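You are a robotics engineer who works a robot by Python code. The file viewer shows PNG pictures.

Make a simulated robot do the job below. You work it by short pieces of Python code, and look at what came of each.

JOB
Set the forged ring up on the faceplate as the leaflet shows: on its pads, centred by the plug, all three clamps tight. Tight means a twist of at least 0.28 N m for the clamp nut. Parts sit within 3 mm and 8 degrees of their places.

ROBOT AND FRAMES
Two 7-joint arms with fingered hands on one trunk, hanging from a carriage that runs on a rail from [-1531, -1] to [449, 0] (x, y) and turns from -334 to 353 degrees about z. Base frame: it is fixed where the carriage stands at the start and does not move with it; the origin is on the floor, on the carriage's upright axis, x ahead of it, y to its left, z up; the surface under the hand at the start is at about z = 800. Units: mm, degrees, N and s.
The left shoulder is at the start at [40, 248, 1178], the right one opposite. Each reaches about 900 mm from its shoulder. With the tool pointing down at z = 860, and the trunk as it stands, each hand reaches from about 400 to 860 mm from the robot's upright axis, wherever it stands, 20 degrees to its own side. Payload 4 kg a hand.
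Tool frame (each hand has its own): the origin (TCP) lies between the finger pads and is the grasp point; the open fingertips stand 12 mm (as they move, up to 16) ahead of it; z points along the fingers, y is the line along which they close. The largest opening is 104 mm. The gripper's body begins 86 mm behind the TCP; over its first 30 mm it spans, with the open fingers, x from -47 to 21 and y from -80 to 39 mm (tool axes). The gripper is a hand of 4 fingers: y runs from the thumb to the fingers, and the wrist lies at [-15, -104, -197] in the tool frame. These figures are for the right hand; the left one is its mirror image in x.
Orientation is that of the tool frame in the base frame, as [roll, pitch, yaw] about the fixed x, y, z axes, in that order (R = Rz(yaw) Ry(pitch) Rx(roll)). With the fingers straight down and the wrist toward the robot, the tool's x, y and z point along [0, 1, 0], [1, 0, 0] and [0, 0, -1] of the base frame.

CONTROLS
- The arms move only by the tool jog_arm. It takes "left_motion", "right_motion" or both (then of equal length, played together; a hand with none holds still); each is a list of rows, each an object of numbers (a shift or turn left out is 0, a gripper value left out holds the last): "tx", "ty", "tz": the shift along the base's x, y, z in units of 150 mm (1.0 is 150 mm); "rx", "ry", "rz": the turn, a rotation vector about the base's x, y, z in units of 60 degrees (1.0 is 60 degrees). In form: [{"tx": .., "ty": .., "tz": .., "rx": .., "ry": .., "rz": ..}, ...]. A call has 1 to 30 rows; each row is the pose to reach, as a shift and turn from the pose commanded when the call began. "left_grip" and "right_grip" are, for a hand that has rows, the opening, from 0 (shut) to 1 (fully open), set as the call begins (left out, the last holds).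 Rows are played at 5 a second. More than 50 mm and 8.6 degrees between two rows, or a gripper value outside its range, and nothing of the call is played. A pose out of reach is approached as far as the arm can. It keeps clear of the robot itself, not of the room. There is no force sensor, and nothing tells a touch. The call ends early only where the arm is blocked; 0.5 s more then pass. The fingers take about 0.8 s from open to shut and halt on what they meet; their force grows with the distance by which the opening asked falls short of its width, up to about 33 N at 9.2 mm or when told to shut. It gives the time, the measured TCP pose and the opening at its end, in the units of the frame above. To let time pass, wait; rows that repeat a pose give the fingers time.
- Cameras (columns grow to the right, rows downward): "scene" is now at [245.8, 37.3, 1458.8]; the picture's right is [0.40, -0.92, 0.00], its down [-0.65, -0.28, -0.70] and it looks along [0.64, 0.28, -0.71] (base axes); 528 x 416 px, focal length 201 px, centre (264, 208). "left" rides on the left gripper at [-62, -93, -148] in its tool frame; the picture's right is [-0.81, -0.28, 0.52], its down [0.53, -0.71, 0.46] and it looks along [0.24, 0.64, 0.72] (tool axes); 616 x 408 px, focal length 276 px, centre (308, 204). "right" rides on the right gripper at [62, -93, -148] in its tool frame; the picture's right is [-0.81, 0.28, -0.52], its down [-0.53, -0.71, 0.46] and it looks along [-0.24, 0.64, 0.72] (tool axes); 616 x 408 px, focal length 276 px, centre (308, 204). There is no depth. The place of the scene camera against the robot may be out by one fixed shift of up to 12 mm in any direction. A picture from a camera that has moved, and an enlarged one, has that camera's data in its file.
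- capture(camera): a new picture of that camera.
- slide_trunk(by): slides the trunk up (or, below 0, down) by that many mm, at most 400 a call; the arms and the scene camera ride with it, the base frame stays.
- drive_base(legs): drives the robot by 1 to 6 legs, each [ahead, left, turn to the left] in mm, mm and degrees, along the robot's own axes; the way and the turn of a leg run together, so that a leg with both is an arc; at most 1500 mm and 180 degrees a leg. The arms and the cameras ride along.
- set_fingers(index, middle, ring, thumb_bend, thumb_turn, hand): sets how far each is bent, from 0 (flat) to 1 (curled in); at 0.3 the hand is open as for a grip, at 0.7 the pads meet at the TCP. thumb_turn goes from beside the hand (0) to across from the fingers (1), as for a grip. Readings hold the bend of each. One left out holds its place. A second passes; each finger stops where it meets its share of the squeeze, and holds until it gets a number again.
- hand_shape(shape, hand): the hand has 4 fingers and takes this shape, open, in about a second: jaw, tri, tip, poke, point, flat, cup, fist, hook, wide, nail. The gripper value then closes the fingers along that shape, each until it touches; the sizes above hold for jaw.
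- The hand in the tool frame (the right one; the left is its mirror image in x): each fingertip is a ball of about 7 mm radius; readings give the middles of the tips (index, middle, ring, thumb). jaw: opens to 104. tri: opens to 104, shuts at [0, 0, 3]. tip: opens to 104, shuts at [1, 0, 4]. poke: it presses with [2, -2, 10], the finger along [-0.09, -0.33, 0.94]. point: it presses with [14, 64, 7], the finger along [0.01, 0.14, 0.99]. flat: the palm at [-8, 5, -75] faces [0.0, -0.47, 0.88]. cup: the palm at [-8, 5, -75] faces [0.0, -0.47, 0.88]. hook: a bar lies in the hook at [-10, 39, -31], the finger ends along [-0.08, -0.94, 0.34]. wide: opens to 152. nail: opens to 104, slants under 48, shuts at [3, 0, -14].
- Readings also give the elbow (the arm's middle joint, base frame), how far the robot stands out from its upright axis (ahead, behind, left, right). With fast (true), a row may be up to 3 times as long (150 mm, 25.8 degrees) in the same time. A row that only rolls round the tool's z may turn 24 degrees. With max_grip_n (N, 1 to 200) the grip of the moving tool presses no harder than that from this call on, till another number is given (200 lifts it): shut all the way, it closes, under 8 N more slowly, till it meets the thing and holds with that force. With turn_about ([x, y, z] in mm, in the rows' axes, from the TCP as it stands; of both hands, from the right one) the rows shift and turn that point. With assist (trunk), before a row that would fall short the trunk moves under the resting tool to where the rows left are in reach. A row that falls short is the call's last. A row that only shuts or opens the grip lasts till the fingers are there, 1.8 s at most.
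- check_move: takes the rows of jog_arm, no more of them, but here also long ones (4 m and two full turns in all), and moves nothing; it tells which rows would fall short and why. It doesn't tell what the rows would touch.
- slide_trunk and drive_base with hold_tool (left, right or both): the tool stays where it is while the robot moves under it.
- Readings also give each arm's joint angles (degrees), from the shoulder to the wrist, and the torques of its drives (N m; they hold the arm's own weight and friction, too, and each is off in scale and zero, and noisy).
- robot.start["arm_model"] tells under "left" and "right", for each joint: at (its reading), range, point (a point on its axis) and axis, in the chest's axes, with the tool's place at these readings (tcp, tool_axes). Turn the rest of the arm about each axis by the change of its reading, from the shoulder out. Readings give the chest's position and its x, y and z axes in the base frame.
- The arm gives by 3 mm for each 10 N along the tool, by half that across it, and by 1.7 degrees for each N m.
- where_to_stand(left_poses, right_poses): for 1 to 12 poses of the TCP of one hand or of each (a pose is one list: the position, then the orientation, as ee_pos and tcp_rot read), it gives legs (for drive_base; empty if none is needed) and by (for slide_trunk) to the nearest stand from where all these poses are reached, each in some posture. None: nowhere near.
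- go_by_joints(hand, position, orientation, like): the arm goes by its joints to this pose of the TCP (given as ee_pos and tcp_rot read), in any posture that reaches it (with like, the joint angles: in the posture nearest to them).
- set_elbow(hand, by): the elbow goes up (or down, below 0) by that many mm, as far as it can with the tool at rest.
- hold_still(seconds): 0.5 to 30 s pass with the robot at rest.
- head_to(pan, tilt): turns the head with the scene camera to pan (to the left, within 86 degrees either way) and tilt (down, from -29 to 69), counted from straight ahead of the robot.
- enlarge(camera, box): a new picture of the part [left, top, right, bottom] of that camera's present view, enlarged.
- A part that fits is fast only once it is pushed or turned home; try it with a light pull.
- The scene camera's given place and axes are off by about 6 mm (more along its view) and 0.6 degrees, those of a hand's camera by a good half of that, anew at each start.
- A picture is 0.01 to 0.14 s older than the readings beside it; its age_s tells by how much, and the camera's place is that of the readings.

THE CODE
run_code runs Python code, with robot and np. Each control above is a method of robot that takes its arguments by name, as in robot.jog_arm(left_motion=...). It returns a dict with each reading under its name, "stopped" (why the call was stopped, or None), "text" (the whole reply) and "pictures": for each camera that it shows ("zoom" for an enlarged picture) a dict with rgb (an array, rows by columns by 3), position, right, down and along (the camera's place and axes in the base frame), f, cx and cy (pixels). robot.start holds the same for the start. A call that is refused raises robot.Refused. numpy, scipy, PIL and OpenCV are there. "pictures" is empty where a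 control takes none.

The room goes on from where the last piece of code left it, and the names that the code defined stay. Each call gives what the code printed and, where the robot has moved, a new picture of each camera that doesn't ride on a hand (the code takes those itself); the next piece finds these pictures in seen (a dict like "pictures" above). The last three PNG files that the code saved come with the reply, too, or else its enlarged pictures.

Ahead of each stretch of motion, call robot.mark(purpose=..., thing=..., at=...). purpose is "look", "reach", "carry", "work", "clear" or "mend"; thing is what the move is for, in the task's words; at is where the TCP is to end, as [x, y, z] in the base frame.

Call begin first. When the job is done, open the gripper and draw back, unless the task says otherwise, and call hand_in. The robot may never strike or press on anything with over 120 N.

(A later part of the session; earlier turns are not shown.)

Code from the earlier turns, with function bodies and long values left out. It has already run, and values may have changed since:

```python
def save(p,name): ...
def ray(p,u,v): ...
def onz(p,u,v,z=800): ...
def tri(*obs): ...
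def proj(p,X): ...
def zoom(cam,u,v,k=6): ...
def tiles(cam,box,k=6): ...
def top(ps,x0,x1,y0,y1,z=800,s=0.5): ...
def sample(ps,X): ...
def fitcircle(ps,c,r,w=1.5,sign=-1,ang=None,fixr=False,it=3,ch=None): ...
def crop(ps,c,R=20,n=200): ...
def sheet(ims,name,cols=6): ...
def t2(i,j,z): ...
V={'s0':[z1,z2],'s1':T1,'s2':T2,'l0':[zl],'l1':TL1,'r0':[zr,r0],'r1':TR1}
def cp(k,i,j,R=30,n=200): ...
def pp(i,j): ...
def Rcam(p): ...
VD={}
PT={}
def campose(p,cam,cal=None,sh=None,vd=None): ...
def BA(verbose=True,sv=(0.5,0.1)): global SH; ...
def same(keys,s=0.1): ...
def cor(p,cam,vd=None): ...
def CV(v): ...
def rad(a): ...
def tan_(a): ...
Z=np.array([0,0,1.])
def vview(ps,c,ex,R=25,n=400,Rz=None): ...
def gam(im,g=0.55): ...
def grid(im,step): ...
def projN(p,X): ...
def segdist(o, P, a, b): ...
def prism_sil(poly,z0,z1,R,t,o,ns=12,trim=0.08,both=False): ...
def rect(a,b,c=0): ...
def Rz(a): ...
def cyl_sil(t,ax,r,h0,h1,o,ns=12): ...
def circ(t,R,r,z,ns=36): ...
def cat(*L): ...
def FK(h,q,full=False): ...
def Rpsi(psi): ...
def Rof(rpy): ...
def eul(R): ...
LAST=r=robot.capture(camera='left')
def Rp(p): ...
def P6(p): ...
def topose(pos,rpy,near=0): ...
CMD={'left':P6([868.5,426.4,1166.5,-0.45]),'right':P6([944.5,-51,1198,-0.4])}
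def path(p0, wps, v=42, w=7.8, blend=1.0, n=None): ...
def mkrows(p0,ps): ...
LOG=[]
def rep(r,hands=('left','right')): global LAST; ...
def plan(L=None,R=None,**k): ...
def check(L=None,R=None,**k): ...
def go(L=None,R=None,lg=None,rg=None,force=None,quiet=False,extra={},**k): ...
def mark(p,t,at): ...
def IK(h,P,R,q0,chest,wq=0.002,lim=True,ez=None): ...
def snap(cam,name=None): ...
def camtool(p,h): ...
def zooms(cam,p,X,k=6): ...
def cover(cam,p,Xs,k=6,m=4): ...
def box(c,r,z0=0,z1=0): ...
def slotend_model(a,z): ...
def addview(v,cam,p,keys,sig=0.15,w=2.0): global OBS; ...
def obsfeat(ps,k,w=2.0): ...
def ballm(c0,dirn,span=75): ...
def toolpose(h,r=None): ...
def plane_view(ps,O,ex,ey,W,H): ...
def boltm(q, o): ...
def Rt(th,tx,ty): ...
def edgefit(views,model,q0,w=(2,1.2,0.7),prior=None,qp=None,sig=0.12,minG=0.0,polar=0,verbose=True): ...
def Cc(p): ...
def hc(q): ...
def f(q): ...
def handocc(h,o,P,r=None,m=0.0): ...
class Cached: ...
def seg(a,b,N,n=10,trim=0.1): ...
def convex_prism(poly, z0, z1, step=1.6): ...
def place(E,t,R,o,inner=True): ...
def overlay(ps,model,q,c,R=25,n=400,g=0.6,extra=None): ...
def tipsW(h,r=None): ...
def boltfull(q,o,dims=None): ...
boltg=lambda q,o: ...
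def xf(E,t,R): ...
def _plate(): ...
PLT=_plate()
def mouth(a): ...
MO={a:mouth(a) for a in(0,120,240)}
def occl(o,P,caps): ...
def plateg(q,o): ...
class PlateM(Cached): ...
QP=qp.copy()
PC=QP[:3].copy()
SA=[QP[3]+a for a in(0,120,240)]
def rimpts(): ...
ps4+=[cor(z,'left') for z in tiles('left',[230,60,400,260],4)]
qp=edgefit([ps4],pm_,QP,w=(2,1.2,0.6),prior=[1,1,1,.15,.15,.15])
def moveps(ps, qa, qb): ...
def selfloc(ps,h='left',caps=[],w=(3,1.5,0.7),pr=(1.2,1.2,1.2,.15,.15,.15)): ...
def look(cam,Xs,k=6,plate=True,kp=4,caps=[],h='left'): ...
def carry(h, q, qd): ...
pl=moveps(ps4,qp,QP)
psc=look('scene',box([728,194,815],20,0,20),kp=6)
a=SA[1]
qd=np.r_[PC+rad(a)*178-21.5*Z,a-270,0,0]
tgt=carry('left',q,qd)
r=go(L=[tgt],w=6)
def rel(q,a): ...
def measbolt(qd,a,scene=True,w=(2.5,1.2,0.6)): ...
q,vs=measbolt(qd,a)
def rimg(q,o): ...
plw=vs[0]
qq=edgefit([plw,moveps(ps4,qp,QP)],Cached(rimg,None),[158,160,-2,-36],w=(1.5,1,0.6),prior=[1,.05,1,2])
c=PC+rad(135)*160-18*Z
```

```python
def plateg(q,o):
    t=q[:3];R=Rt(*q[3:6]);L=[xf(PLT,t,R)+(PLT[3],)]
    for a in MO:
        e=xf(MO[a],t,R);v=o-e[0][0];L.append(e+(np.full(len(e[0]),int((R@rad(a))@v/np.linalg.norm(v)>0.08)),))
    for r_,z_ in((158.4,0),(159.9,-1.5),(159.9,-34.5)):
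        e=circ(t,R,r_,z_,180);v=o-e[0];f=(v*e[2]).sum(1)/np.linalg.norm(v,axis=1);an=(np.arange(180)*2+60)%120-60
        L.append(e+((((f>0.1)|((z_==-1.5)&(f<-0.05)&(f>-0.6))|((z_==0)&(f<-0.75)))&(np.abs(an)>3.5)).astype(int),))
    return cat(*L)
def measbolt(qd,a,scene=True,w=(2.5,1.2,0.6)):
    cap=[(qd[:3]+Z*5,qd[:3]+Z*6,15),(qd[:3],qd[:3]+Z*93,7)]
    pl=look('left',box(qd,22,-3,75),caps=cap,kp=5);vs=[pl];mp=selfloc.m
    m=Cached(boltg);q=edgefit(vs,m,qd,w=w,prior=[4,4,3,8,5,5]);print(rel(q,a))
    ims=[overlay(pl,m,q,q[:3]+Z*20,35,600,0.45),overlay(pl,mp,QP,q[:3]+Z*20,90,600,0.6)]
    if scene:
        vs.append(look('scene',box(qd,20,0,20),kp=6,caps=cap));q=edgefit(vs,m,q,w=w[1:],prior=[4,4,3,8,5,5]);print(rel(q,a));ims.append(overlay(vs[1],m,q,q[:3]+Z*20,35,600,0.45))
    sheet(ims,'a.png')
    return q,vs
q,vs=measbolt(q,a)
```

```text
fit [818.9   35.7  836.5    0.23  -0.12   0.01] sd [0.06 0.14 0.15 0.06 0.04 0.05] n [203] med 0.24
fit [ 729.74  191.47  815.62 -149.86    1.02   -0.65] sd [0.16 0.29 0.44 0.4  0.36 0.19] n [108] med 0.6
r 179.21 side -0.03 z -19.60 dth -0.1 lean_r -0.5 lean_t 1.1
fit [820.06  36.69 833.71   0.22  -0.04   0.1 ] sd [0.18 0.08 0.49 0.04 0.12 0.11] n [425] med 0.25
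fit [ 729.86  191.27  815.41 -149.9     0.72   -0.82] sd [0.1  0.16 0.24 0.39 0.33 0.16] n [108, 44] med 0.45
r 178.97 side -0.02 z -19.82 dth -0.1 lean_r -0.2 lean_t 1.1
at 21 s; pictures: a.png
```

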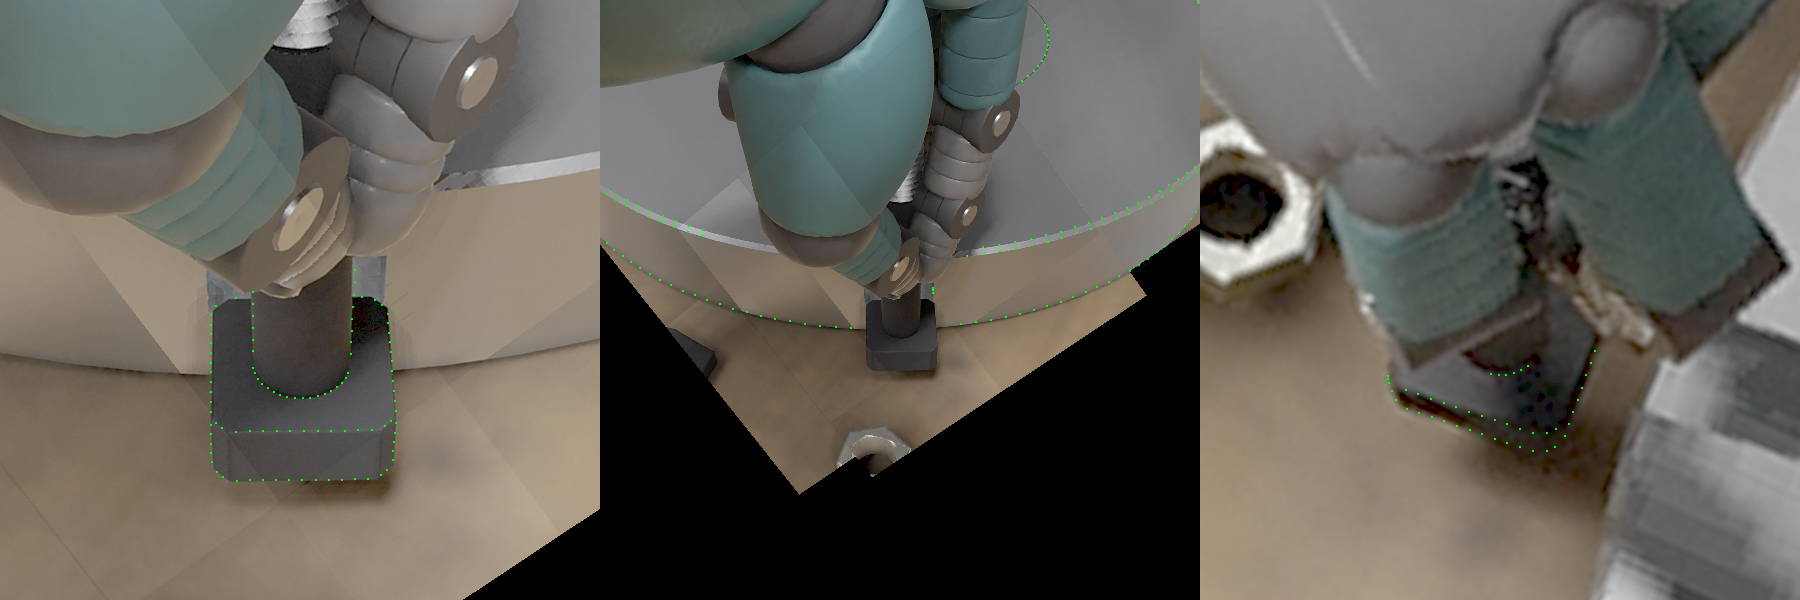

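```python
mark('carry','T-bolt',carry('left',q,np.r_[PC+rad(a)*93-21.5*Z,a-270,0,0]))
qd=np.r_[PC+rad(a)*172.2-21.5*Z,a-270,0,0];tgt=carry('left',q,qd)
r=go(L=[(tgt,5)]);q,vs=measbolt(qd,a,w=(1.5,1,0.6))
```

```text
left t 22.3 pose [730.5  192.   860.7  -90.02 -12.59  -2.92] err [-1.71 -0.41 -0.01  0.16 -0.02 -0.37] open 2.1 
   q [-7.0, 43.1, -20.7, 102.9, 86.7, -62.5, -83.7] elb [420.8, 461.4, 1120.0] tq [7.36, 6.69, 5.19, 5.91, 0.79, 0.19, 0.09]
fit [819.15  34.71 835.94   0.19  -0.09   0.08] sd [0.06 0.13 0.15 0.07 0.04 0.05] n [207] med 0.23
fit [ 732.76  184.99  813.42 -149.67   -0.14   -0.34] sd [0.16 0.32 0.47 0.43 0.37 0.22] n [98] med 0.48
r 172.09 side 0.63 z -21.81 dth 0.1 lean_r 0.3 lean_t 0.2
fit [820.05  36.66 833.77   0.21  -0.03   0.1 ] sd [0.18 0.08 0.5  0.04 0.12 0.11] n [420] med 0.25
fit [ 732.87  184.62  812.98 -149.89   -0.4    -0.07] sd [0.08 0.14 0.21 0.4  0.32 0.19] n [100, 60] med 0.41
r 171.71 side 0.72 z -22.25 dth -0.1 lean_r 0.4 lean_t -0.1
at 22 s; pictures: scene, a.png
```

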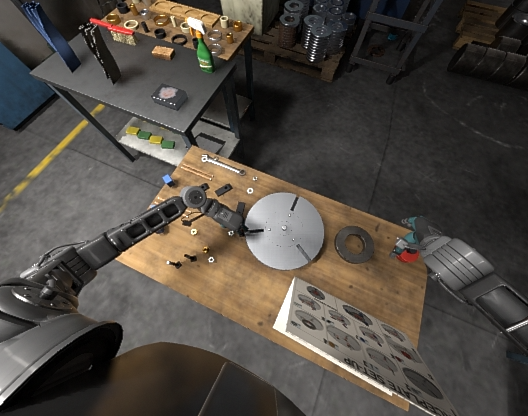

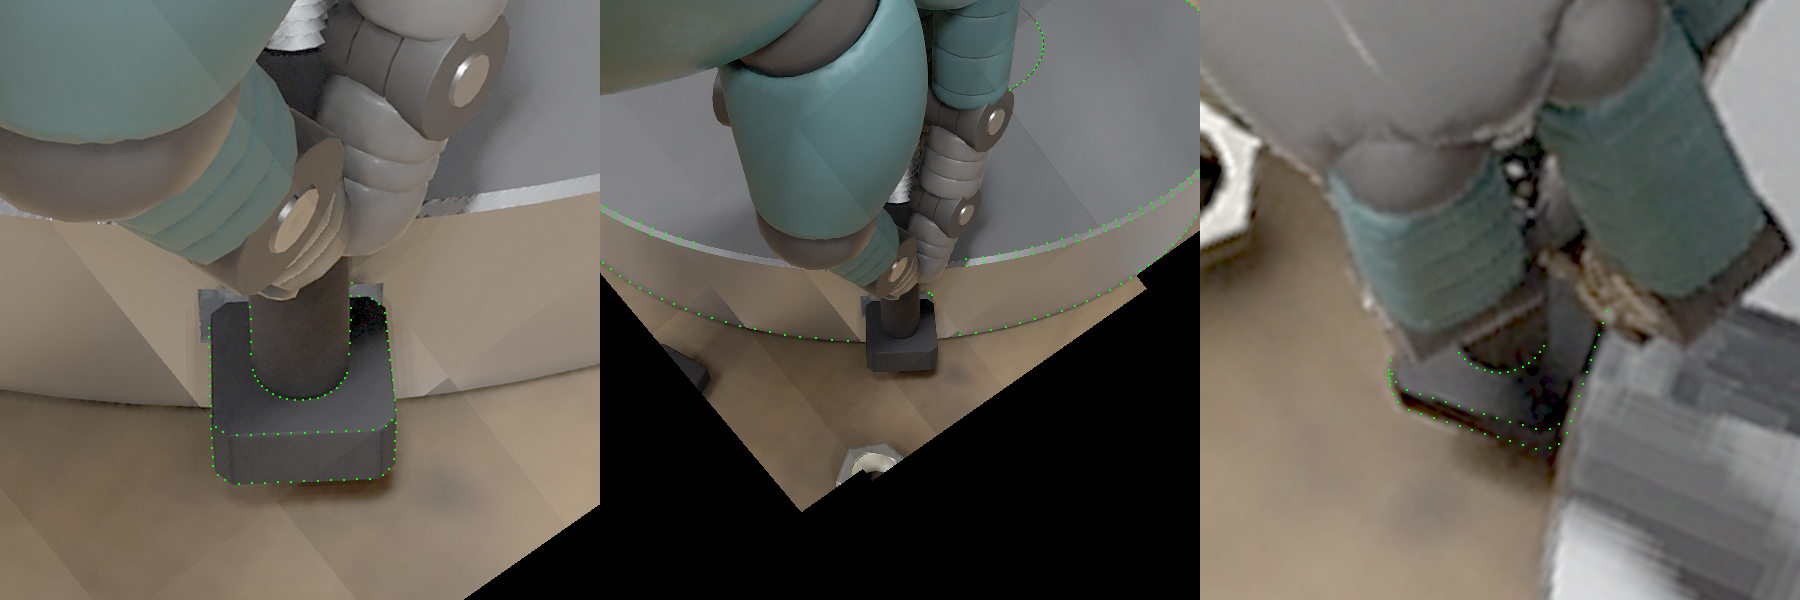

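```python
d=np.r_[-0.7*tan_(a)+0.6*Z,0,0,0];c=CMD['left'].copy()
ps=np.array([c+d,c+d,c+d-np.r_[rad(a)*2,0,0,0],c+d-np.r_[rad(a)*4.5,0,0,0],c+d-np.r_[rad(a)*7,0,0,0]])
r=go(L=ps);qd=np.r_[PC+rad(a)*165-21.5*Z,a-270,0,0];q,vs=measbolt(qd,a,scene=False,w=(2.5,1,0.6))
```

```text
left t 23.6 pose [734.9  186.7  862.9  -90.01 -12.69  -2.82] err [-1.44 -0.01  1.59  0.17 -0.12 -0.27] open 2.5 
   q [-6.0, 42.6, -21.2, 102.8, 86.2, -62.7, -82.9] elb [422.2, 461.6, 1114.6] tq [8.16, 6.74, 4.98, 6.35, 0.88, 0.16, 0.09]
fit [819.49  35.4  836.77   0.12  -0.09   0.01] sd [0.06 0.11 0.13 0.08 0.03 0.05] n [217] med 0.23
fit [ 736.49  180.79  814.28 -151.12    0.04   -0.51] sd [0.17 0.3  0.46 0.43 0.34 0.18] n [107] med 0.54
r 166.58 side -0.48 z -20.95 dth -1.3 lean_r 0.2 lean_t 0.5
at 24 s; pictures: scene, a.png
```

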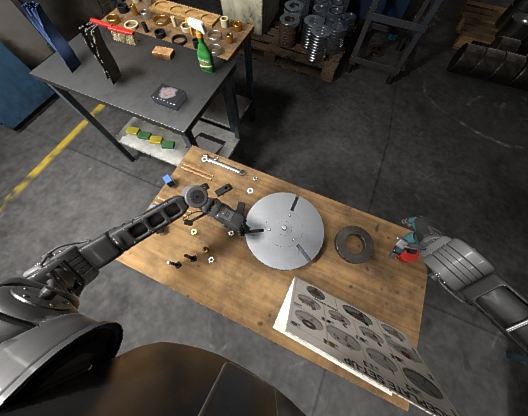

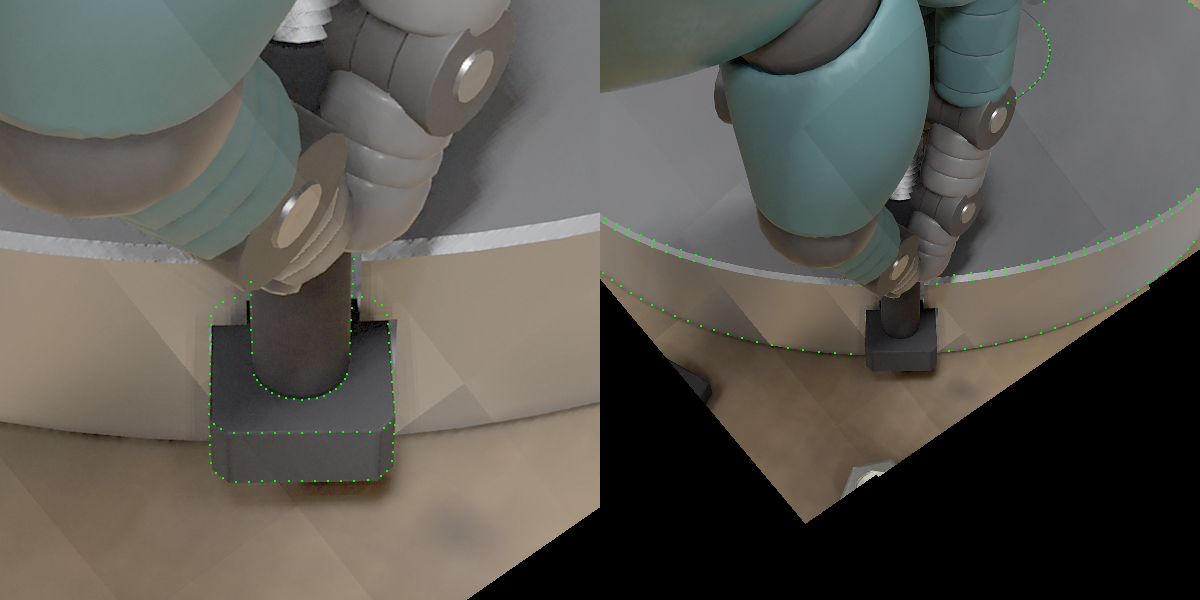

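```python
LB=np.array([669.5,-71.5,802.3]);LT=np.array([520.8,-64.9,1062.]);LA=np.array([651.8,-490.1,802.7])
lex=(LB-LA)/np.linalg.norm(LB-LA);ley=LB-LT;ley-=lex*(ley@lex);ley/=np.linalg.norm(ley)
def leafview(ps,u0,u1,v0,v1,s): # u from the leaflet's left edge, v up from its lower edge
    return plane_view(ps,LA+lex*u0-ley*v1,lex*s,ley*s,int((u1-u0)/s),int((v1-v0)/s))
s=snap('scene');X=LA+lex*330-ley*50
ims=[]
for rep_ in range(1):
    zs=[[cor(zoom('scene',*(proj(cor(s,'scene'),X)+np.random.uniform(-8,8,2))),'scene')] for i in range(12)]
    im=np.mean([leafview(z,280,380,0,100,0.125) for z in zs],0)
ims=[np.clip(im*1.8,0,255).astype(np.uint8),np.clip(leafview(CV('s2'),280,380,0,100,0.125)*1.8,0,255).astype(np.uint8)]
sheet(ims,'a.png')
```

```text
at 24 s; pictures: a.png
```

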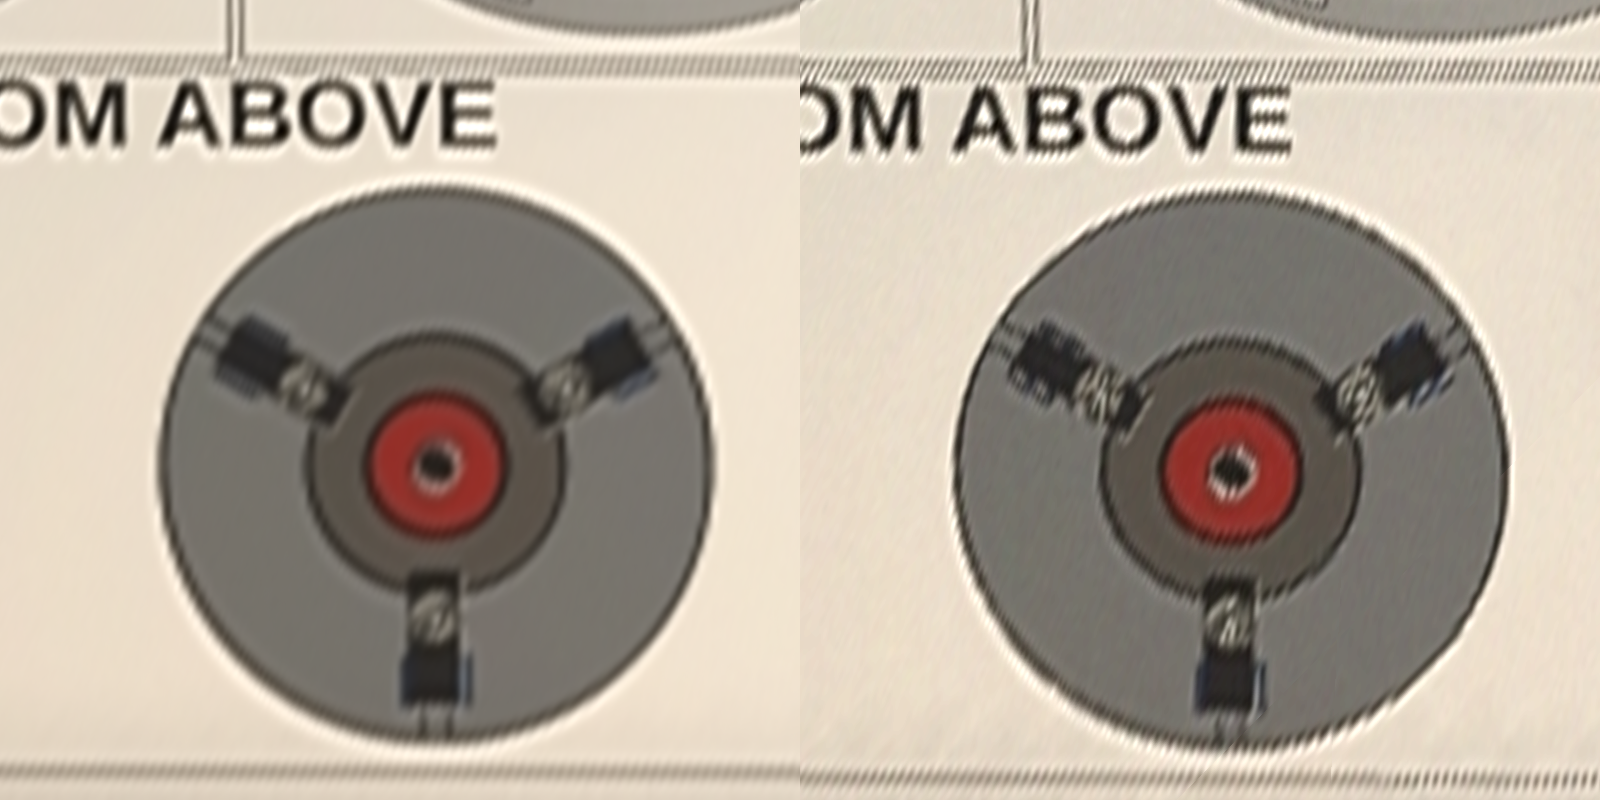

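```python
c=CMD['left'].copy();d=np.r_[0.3*tan_(a)-0.5*Z,0,0,0]
mark('work','T-bolt',c+d-np.r_[rad(a)*79,0,0,0])
r=go(L=[(c+d-np.r_[rad(a)*15,0,0,0],5),(c+d-np.r_[rad(a)*70,0,0,0],11),(c+d-np.r_[rad(a)*79,0,0,0],4)]);print(r['left_fingertips'])
def shankg(q,o):
    P,Tn,N,use=boltg(q,o);return P,Tn,N,use&(P[:,2]>PC[2]+1)
qd=np.r_[PC+rad(a)*88-21.5*Z,a-270,0,0]
pl=look('left',box(qd,22,-3,75),caps=[(qd[:3],qd[:3]+Z*93,7)],kp=5)
m=Cached(shankg)
sheet([overlay(pl,m,qd,qd[:3]+Z*30,35,600,0.45)],'a.png')
```

```text
left t 26.6 pose [774.5  117.2  861.9  -89.91 -12.59  -2.84] err [-1.31 -1.08  1.09  0.27 -0.01 -0.3 ] open 1.7 
   q [4.3, 33.7, -28.8, 97.6, 78.4, -63.1, -76.2] elb [469.0, 413.1, 1090.8] tq [8.79, 3.18, 3.66, 5.5, 0.52, 0.33, 0.0]
[[-7.2, 0.8, 1.7], [8.6, 9.9, 5.2], [25.2, -4.1, -66.7], [-3.2, -4.2, 1.5]]
fit [820.03  35.9  835.16   0.18  -0.05  -0.1 ] sd [0.04 0.07 0.06 0.02 0.03 0.04] n [308] med 0.24
at 27 s; pictures: scene, a.png
```

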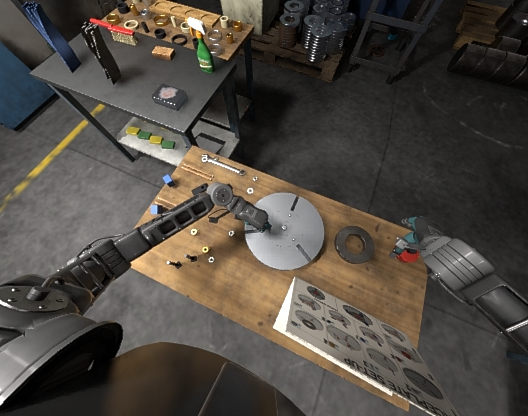

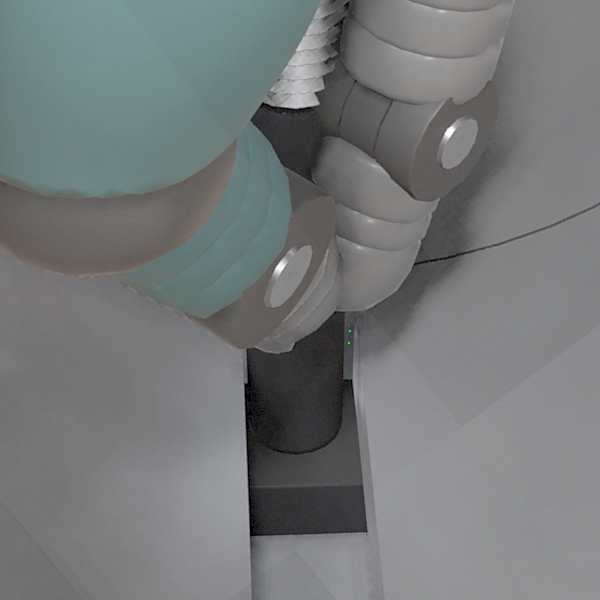

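```python
def inslot(a):
    def g(q,o): # r, side, z
        t=PC+rad(a)*q[0]+tan_(a)*q[1]+Z*q[2];L=[]
        for sg in(1,-1):
            for zz in(0,9.1):
                e=seg(t+rad(a)*10.93*sg-tan_(a)*7+Z*zz,t+rad(a)*10.93*sg+tan_(a)*7+Z*zz,rad(a)*sg,12);L.append(e+(np.full(12,(zz>0)|((o-t)@rad(a)*sg>15)),))
        e=circ(t,np.eye(3),5.88,9.1,40);L.append(e+(((o-e[0])*e[2]).sum(1)/np.linalg.norm(o-e[0],axis=1)>0.1,))
        e=cyl_sil(t,Z,5.88,11,45,o,20);L.append(e+(np.ones(40,bool),))
        P,Tn,N,use=cat(*L)
        s=(PC[2]-P[:,2])/(o[2]-P[:,2]);X=P+(o-P)*s[:,None]-PC
        use&=(P[:,2]>PC[2])|((np.abs(X@tan_(a))<6.7)&(X@rad(a)>82.3));use&=(segdist(o,P,t+Z*10,t+Z*93)>5.6)|(np.arange(len(P))>=48)
        return P,Tn,N,use
    return g
m=Cached(inslot(a));qq=edgefit([pl],m,[89,0,-21.7],w=(2.5,1.2,0.6),prior=[5,1,.3])
sheet([overlay(pl,m,qq,qd[:3]+Z*15,25,600,0.45)],'a.png')
```

```text
fit [ 87.67  -0.66 -21.65] sd [0.25 0.06 0.29] n [58] med 0.53
at 27 s; pictures: a.png
```

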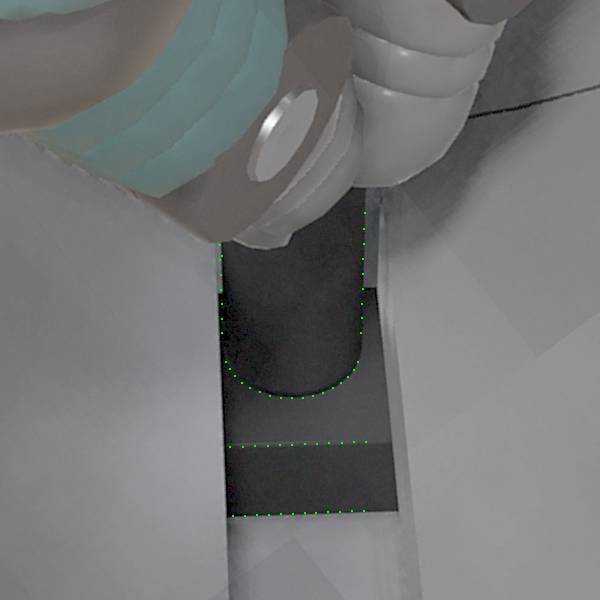

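```python
p=snap('left');T,R=toolpose('left');print(R.T@(p['position']-T))
print('world cam in CMD frame',Rp(CMD['left']).T@(pl[0]['position']-CMD['left'][:3]))
print('world cam l2',Rpsi(-56).T@(CV('l2')[0]['position']-[727,298,925]))
E=np.array([topose(r_['left_ee_pos'],r_['left_tcp_rot'],c_['left'][3])-c_['left'] for c_,r_ in LOG]);print(E.mean(0),E.std(0))
c=CMD['left'].copy()
mark('clear','T-bolt',c+[0,0,75,0,0,0])
r=go(L=np.array([c]),lg=0.42,force=200);print(r['left_fingertips'])
up=c+[0,0,75,0,0,0]
check(L=[up,[640,280,945,-45],[522,357,935,5],[522,357,852,5]])
check(L=[up,[640,280,945,-45],[567,315,935,-30],[567,315,852,-30]])
```

```text
[ -61.36  -94.87 -148.01]
world cam in CMD frame [ -61.83  -94.33 -153.1 ]
world cam l2 [ -59.63  -94.62 -153.03]
[-0.99 -0.72  1.    0.05 -0.04 -0.15] [0.57 0.71 0.63 0.18 0.04 0.16]
left t 27.7 pose [774.9  117.4  861.9  -90.12 -12.6   -2.9 ] err [-0.91 -0.88  1.09  0.06 -0.02 -0.35] open 43.9 
   q [4.3, 33.6, -28.9, 97.5, 78.4, -63.0, -76.4] elb [468.9, 416.6, 1088.6] tq [8.82, 4.51, 4.51, 6.28, 0.69, 0.18, 0.08]
[[-8.8, 28.7, 4.2], [9.1, 29.1, 3.5], [25.2, -6.9, -54.9], [-0.6, -29.5, 3.0]]
{'left': 19} left hand would fall short: row 13, 14, 15, 16, 17 (row 13: joint 1, 4 at its end (1 is at the shoulder); short by 20.0 mm and 7.0 degrees; another posture of the arm reaches the last pose; with assist the robot looks for a place from which the rows are in reach)
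left fingertips at the last pose, as now bent (base frame): [[551.0, 350.0, 849.0], [549.0, 368.0, 849.0], [512.0, 381.0, 908.0], [491.0, 354.0, 850.0]]
{'left': 14} every row is in reach
left fingertips at the last pose, as now bent (base frame): [[587.0, 292.0, 849.0], [596.0, 308.0, 849.0], [572.0, 340.0, 908.0], [540.0, 330.0, 850.0]]
at 28 s; pictures: scene
```

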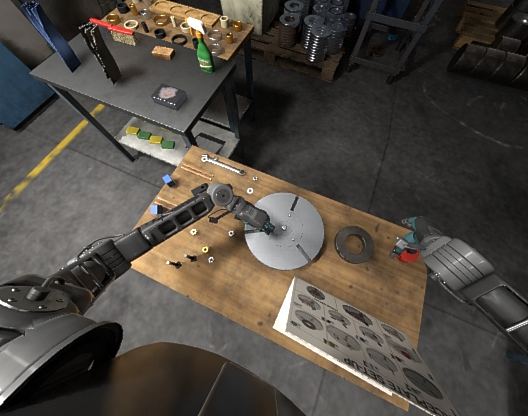

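```python
CMD['left']+=[-1,-0.7,1.0,0,0,0];c=CMD['left'].copy()
gB=np.r_[PT['boltB'][:2]-rad(-80)[:2]*0.8,852,-80]
check(L=[c+[0,0,75,0,0,0],[gB[0],gB[1],935,-80],gB,[gB[0],gB[1],880,-80],[680,120,890,-70],[712,-40,890,-57],[730,-120,867,-57],[775,-40,867,-57]])
def HE(h):
    s=1 if h=='left' else -1
    al=np.array([0.243*s,0.643,0.726]);ri=np.array([-0.8093,-0.279*s,0.517*s]);p=dict(position=np.array([-62.0*s,-93.7,-148.2]),right=ri,down=np.cross(al,ri),along=al)
    return campose(p,h)
def toolW(ps,h='left'):
    o,Rc=HE(h);R=Rcam(ps[0])@Rc.T;return ps[0]['position']-R@o,R
T,R=toolW(pl);print(topose(T,eul(R),-90),c)
T,R=toolW(CV('l2'));print(topose(T,eul(R),-90))
```

```text
{'left': 27} every row is in reach
left fingertips at the last pose, as now bent (base frame): [[783.0, -69.0, 863.0], [798.0, -59.0, 863.0], [792.0, -20.0, 922.0], [759.0, -15.0, 864.0]]
[774.95 118.61 862.01 -89.91 -12.67  -2.75] [774.81 117.58 861.81 -90.18 -12.57  -2.55]
[727.26 298.35 925.94 -55.97  -0.1   -0.02]
at 28 s; pictures: scene
```

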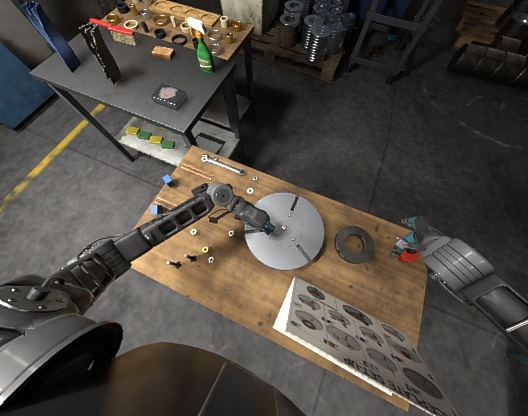

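```python
mark('reach','T-bolt',gB)
r=go(L=[c+[0,0,85,0,0,0],[gB[0],gB[1],945,-80],(gB,30)]);print(r['left_fingertips'])
def boltpre(xy,th):
    pl=look('left',box([*xy,799],18,0,95),plate=False)
    m=Cached(boltg);q=edgefit([pl],m,[*xy,799.2,th,0,0],w=(3,1.5,0.6),prior=[5,5,1,5,.15,.15])
    T,R=toolW(pl);print('in tool',R.T@(q[:3]-T),'at tips',R.T@(q[:3]+Z*50-T))
    sheet([overlay(pl,m,q,q[:3]+Z*45,45,700,0.45,np.array(LAST['left_fingertips'])@R.T+T)],'a.png');return q,pl
q,pl=boltpre(PT['boltB'][:2],36.9)
```

```text
left t 31.1 pose [567.1  316.9  852.7  -80.1    0.21  -0.06] err [ 0.    0.34  0.7  -0.1   0.21 -0.06] open 43.9 
   q [-51.3, 35.2, 15.5, 121.0, 74.5, -66.0, -87.4] elb [236.4, 443.0, 1181.7] tq [-3.0, 4.87, 4.23, 5.89, 0.55, -0.06, 0.1]
[[-8.8, 28.7, 4.2], [9.1, 29.1, 3.5], [25.2, -6.9, -54.9], [-0.6, -29.5, 3.0]]
fit [567.64 315.28 800.15  37.05   0.02  -0.05] sd [0.16 0.17 0.43 0.42 0.09 0.08] n [156] med 0.31
in tool [ 0.81  0.93 52.64] at tips [0.88 0.98 2.64]
at 31 s; pictures: scene, a.png
```

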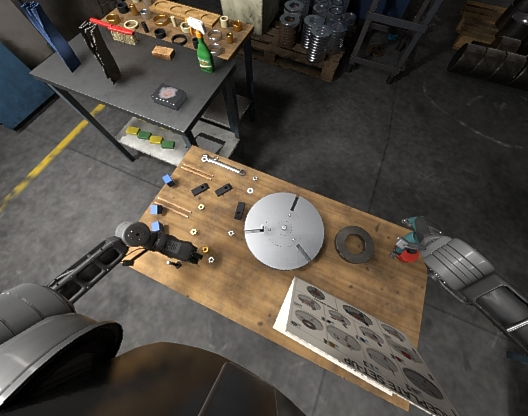

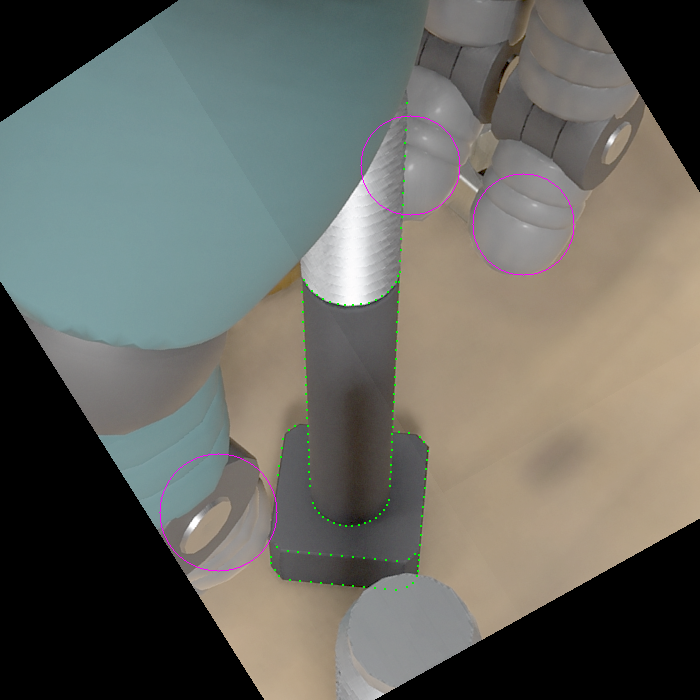

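```python
r=go(L=np.array([CMD['left']]),lg=0.035,force=7);print(r['left_fingertips'])
def inhand(geom,q0,Xs,prior,w=(2,1.2,0.6),h='left',show=(20,35),g=0.45,name='a.png'):
    pl=look(h,Xs,plate=False);m=Cached(geom,h);q=edgefit([pl],m,q0,w=w,prior=prior)
    T,R=toolW(pl,h);Rr=R.T@Rt(*q[3:6]);print('in tool',R.T@(q[:3]-T),'axis lean',np.degrees(Rr[:2,2]))
    sheet([overlay(pl,m,q,q[:3]+Z*show[0],show[1],700,g,np.array(LAST[h+'_fingertips'])@R.T+T)],name)
    return q,(R.T@(q[:3]-T),Rr)
q,G=inhand(boltg,q,box(q,18,0,95),[3,3,.3,8,3,3],show=(35,40))
```

```text
left t 33.0 pose [567.1  317.   852.9  -80.1    0.21  -0.06] err [ 0.    0.44  0.9  -0.1   0.21 -0.06] open 6.1 
   q [-51.3, 35.2, 15.6, 121.0, 74.5, -66.0, -87.4] elb [236.4, 443.0, 1181.7] tq [-2.55, 5.28, 4.2, 6.01, 0.68, -0.05, 0.09]
[[-8.3, 9.8, 4.4], [9.3, 8.5, 3.9], [25.6, -6.8, -57.6], [0.3, -10.1, 3.0]]
fit [567.41 315.31 800.33  37.93   0.92  -0.04] sd [0.1  0.11 0.27 0.43 0.14 0.11] n [127] med 0.4
in tool [ 0.57  0.98 52.65] axis lean [-0.12  0.95]
at 33 s; pictures: scene, a.png
```

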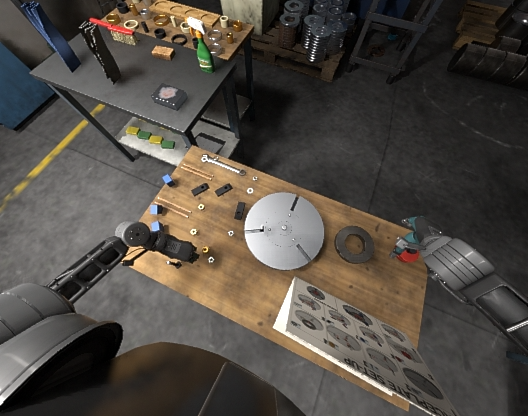

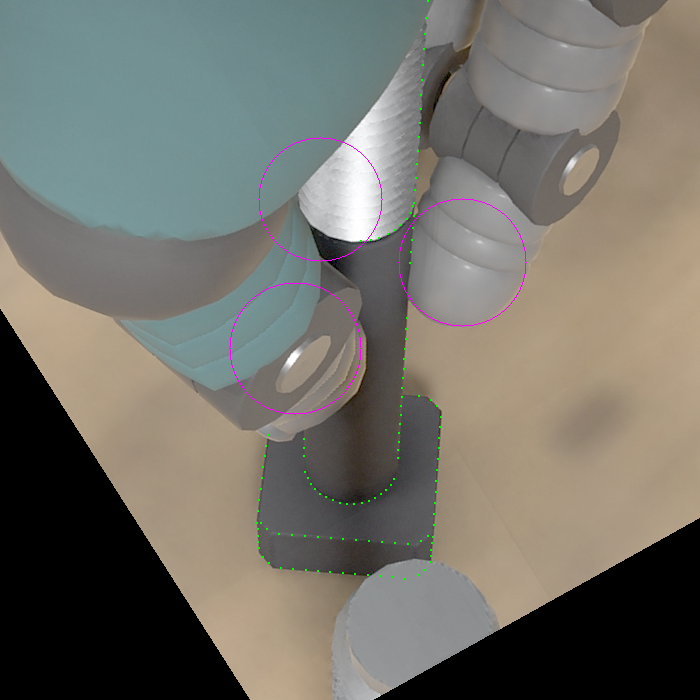

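```python
def handfor(G,qd,near):
    Rw=Rt(*qd[3:6])@G[1].T;return topose(np.array(qd[:3])-Rw@G[0],eul(Rw),near)
a=SA[2];qd=np.r_[PC+rad(a)*176-21.5*Z,a-180,0,0];tgt=handfor(G,qd,-57);print(tgt)
OCC=[(PC+rad(SA[1])*88,PC+rad(SA[1])*88+Z*72,7)]
c=CMD['left'].copy();mark('carry','T-bolt',tgt-np.r_[rad(a)*88,0,0,0])
r=go(L=[(c+[0,0,55,0,0,0],18),[680,60,910,-68],tgt+np.r_[rad(a)*4+Z*42,0,0,0],(tgt+np.r_[rad(a)*2+Z*8,0,0,0],18),(tgt,8)],v=38);print(r['left_fingertips'])
q,vs=measbolt(qd,a)
def Gof(q,ps,h='left'):
    T,R=toolW(ps,h);Rr=R.T@Rt(*q[3:6]);print('in tool',R.T@(q[:3]-T),'axis lean',np.degrees(Rr[:2,2]),'tool-CMD',topose(T,eul(R),CMD[h][3])-CMD[h]);return R.T@(q[:3]-T),Rr
G2=Gof(q,vs[0])
```

```text
[ 731.   -114.84  866.36  -57.58   -0.87   -0.41]
left t 37.5 pose [ 731.5  -112.7   865.6   -57.5    -0.72    0.01] err [ 0.5   2.14 -0.76  0.08  0.14  0.42] open 6.9 
   q [7.9, 8.5, -53.7, 99.7, 13.5, -59.8, -2.6] elb [480.4, 269.7, 1045.6] tq [7.55, -5.33, 2.49, 8.2, 0.15, 0.86, 0.0]
[[-9.7, 10.1, 3.1], [8.0, 8.3, 2.9], [26.1, -4.3, -64.5], [-1.1, -8.6, 2.1]]
fit [819.26  36.57 835.37   0.24   0.01   0.04] sd [0.11 0.05 0.22 0.06 0.12 0.09] n [136] med 0.26
fit [ 731.92 -114.09  813.79   60.84    2.07    1.09] sd [0.28 0.14 0.64 0.41 0.15 0.2 ] n [131] med 0.36
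r 174.44 side -1.43 z -21.44 dth 0.6 lean_r 1.3 lean_t 2.0
fit [820.4   36.74 832.99   0.22  -0.03   0.05] sd [0.22 0.09 0.55 0.05 0.12 0.12] n [323] med 0.28
fit [ 731.91 -114.09  813.8    60.85    2.07    1.09] sd [0.28 0.14 0.64 0.41 0.15 0.2 ] n [131, 0] med 0.33
r 174.44 side -1.43 z -21.43 dth 0.7 lean_r 1.3 lean_t 2.0
in tool [ 0.19 -1.28 51.73] axis lean [-0.66  3.23] tool-CMD [ 1.37  0.49 -0.81  0.08 -0.15  0.32]
at 38 s; pictures: scene, a.png
```

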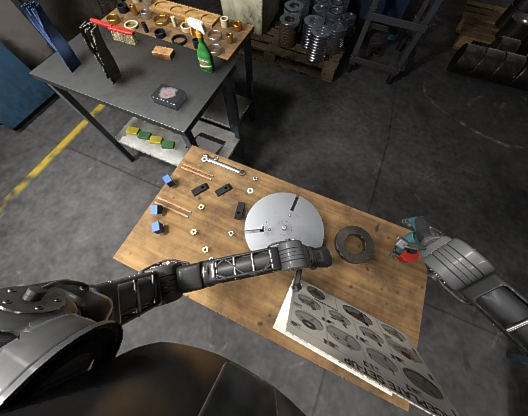

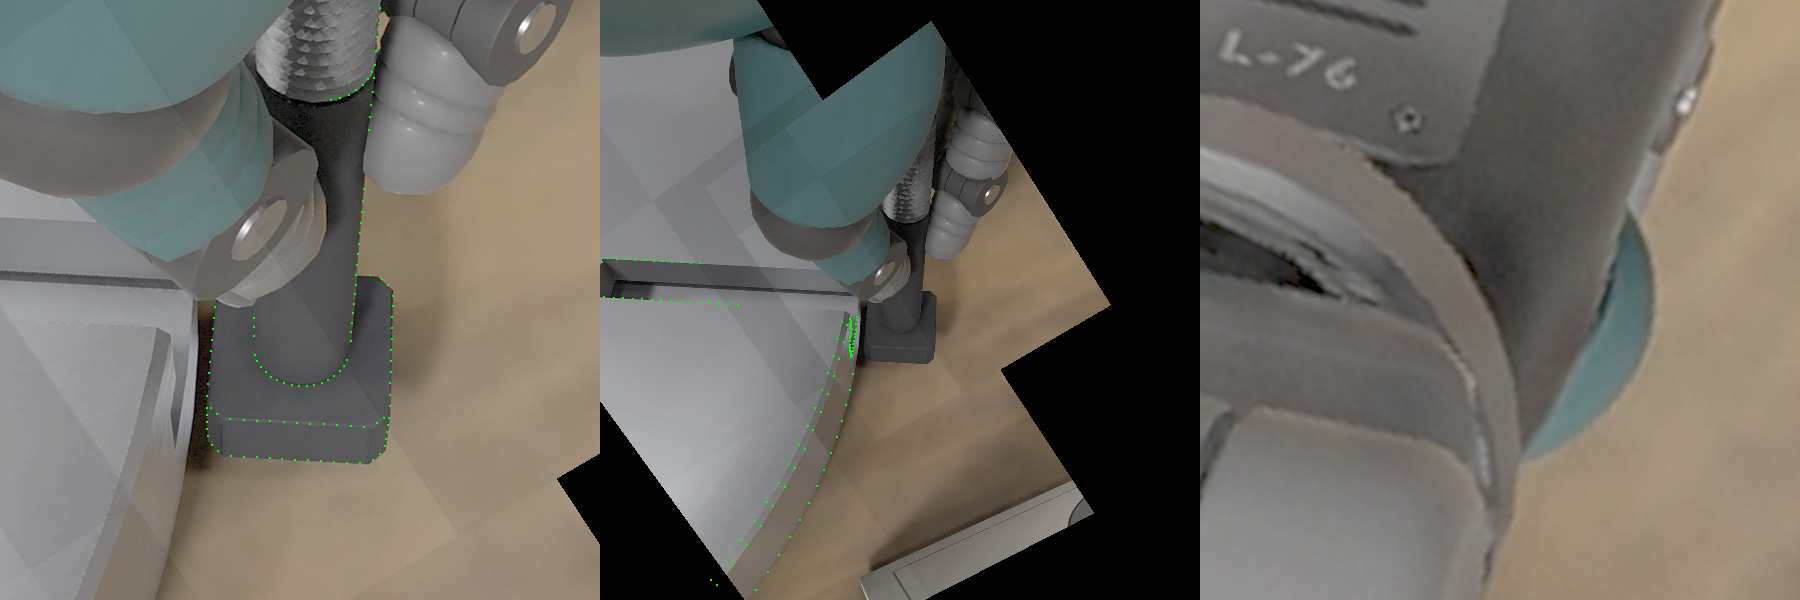

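```python
qd=np.r_[PC+rad(a)*171.9-21.5*Z,a-180,0,0];tgt=carry('left',q,qd)
r=go(L=[(tgt,4)]);print(r['left_fingertips']);q,vs=measbolt(qd,a,scene=False,w=(1.5,1,0.6));G2=Gof(q,vs[0])
p=snap('left','l.png')
```

```text
left t 38.5 pose [ 733.   -111.2   865.6   -58.09   -2.99   -1.63] err [ 0.48  0.23 -0.65  0.14 -0.04 -0.16] open 6.9 
   q [7.1, 10.1, -53.4, 100.6, 14.4, -56.3, -3.7] elb [477.5, 282.6, 1044.6] tq [8.07, -4.8, 1.81, 8.12, 0.18, 0.8, 0.06]
[[-9.7, 10.1, 3.1], [8.0, 8.3, 2.9], [26.1, -4.3, -64.5], [-1.1, -8.6, 2.1]]
fit [819.57  35.22 835.41   0.26   0.02   0.02] sd [0.12 0.06 0.22 0.07 0.13 0.09] n [105] med 0.31
fit [ 735.15 -113.13  813.69   60.59   -0.12   -0.53] sd [0.29 0.17 0.64 0.42 0.16 0.22] n [132] med 0.36
r 172.00 side 0.90 z -21.54 dth 0.4 lean_r 0.2 lean_t -0.5
in tool [ 0.21 -1.33 51.81] axis lean [-0.67  3.28] tool-CMD [ 1.61  0.01 -0.77  0.18 -0.31 -0.24]
at 39 s; pictures: scene, a.png, l.png
```

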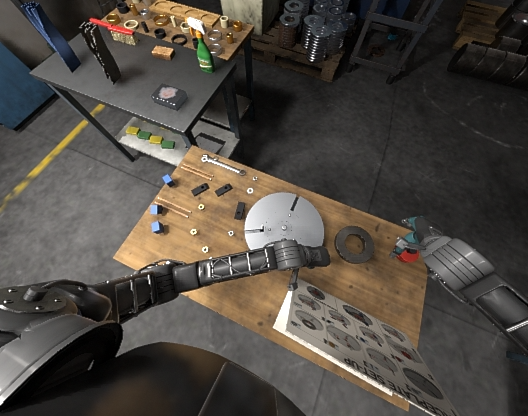

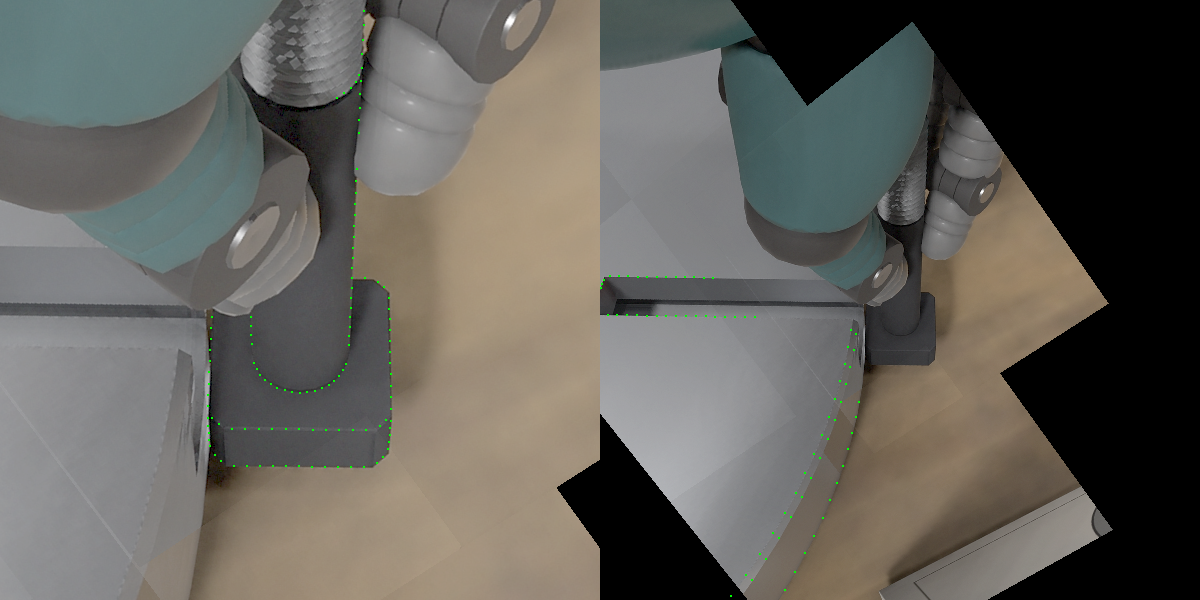

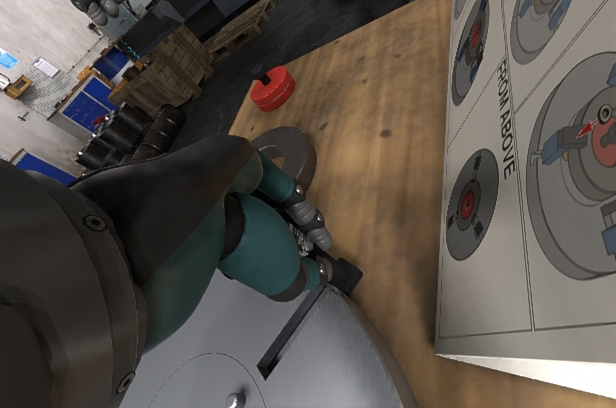

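```python
def keepview(ps_loc,cam,zs):
    # give further enlargements the camera pose found for this standstill
    out=[]
    for z in zs:
        z=dict(z)
        for k in('position','right','down','along'): z[k]=ps_loc[0][k]
        out.append(z)
    return out
LF1=keepview(vs[0],'left',tiles('left',[435,0,616,300]))
RP1=keepview(vs[0],'left',tiles('left',[235,55,330,200]))
d=np.r_[-0.7*tan_(a),0,0,0];c=CMD['left'].copy()
ps=np.array([c+d-np.r_[rad(a)*k,0,0,0] for k in(0.5,2,4.5,7)])
r=go(L=ps);print(r['left_fingertips']);qd=np.r_[PC+rad(a)*165-21.5*Z,a-180,0,0];q,vs=measbolt(qd,a,scene=False,w=(2.5,1,0.6));G2=Gof(q,vs[0])
```

```text
left t 39.6 pose [ 736.6  -105.3   865.7   -58.09   -3.04   -1.54] err [ 1.21 -0.29 -0.55  0.14 -0.1  -0.08] open 6.9 
   q [7.3, 10.9, -53.0, 101.0, 15.5, -56.2, -4.1] elb [480.5, 283.0, 1048.8] tq [8.54, -4.13, 2.44, 7.96, 0.08, 0.76, -0.01]
[[-9.7, 10.1, 3.1], [8.0, 8.3, 2.9], [26.1, -4.3, -64.5], [-1.1, -8.6, 2.1]]
fit [817.95  36.76 835.93   0.26   0.04  -0.01] sd [0.11 0.06 0.2  0.06 0.12 0.09] n [107] med 0.3
fit [ 739.01 -106.75  810.28   64.38    2.78    2.65] sd [0.37 0.22 0.84 0.58 0.22 0.32] n [134] med 1.39
r 164.55 side 1.08 z -24.95 dth 4.2 lean_r 1.1 lean_t 3.7
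in tool [ 1.19 -1.61 55.35] axis lean [0.44 7.25] tool-CMD [ 1.95 -0.68 -0.63  0.22 -0.21 -0.1 ]
at 40 s; pictures: scene, a.png
```

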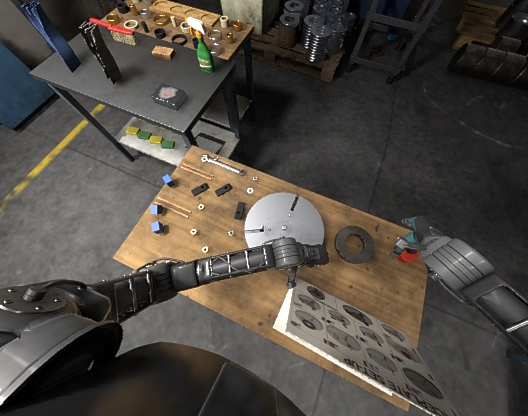

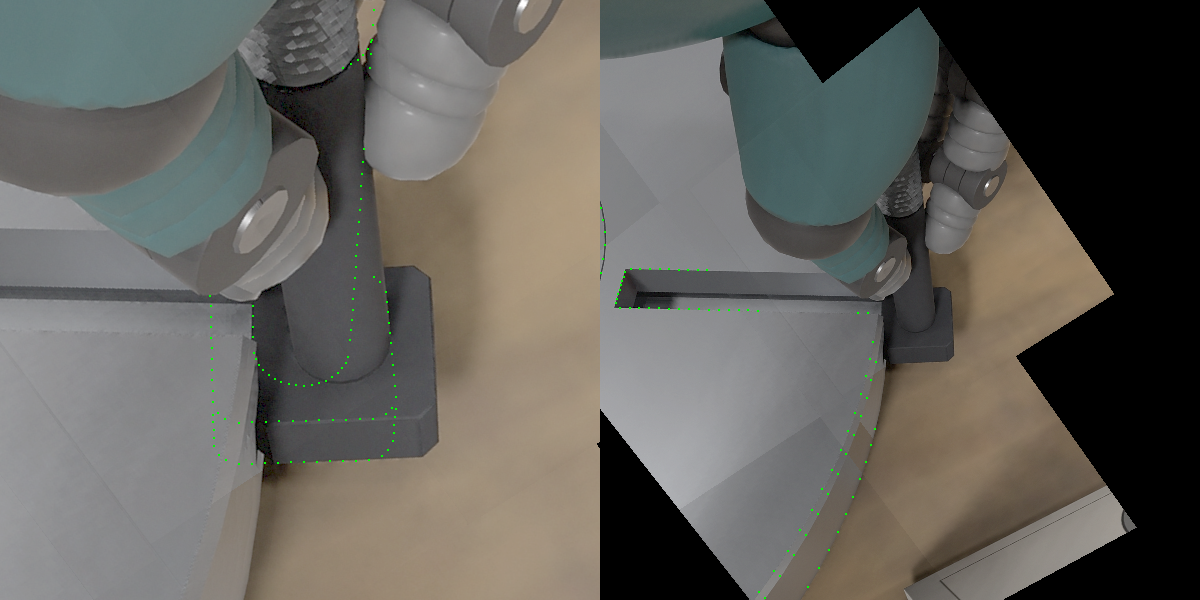

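```python
tl=np.cross(Z,-rad(a))*6
q0=np.r_[PC+rad(a)*170-21.5*Z,a-180,tl[0],tl[1]]
def boltmouth(a):
    def g(q,o):
        P,Tn,N,use=boltg(q,o);return P,Tn,N,use&((P[:,2]>PC[2])|((P-PC)@rad(a)>161))
    return g
m=Cached(boltmouth(a));q=edgefit(vs,m,q0,w=(2.5,1.2,0.6),prior=[4,4,3,8,5,5]);print(rel(q,a));G2=Gof(q,vs[0])
sheet([overlay(vs[0],m,q,q[:3]+Z*10,25,900,0.45)],'a.png')
```

```text
fit [ 735.2  -111.29  813.67   60.78   -4.41    3.52] sd [0.38 0.26 0.83 0.71 0.17 0.29] n [92] med 0.38
r 170.38 side 0.03 z -21.55 dth 0.6 lean_r -5.6 lean_t 0.9
in tool [-4.47  0.43 52.1 ] axis lean [4.97 1.62] tool-CMD [ 1.95 -0.68 -0.63  0.22 -0.21 -0.1 ]
at 40 s; pictures: a.png
```

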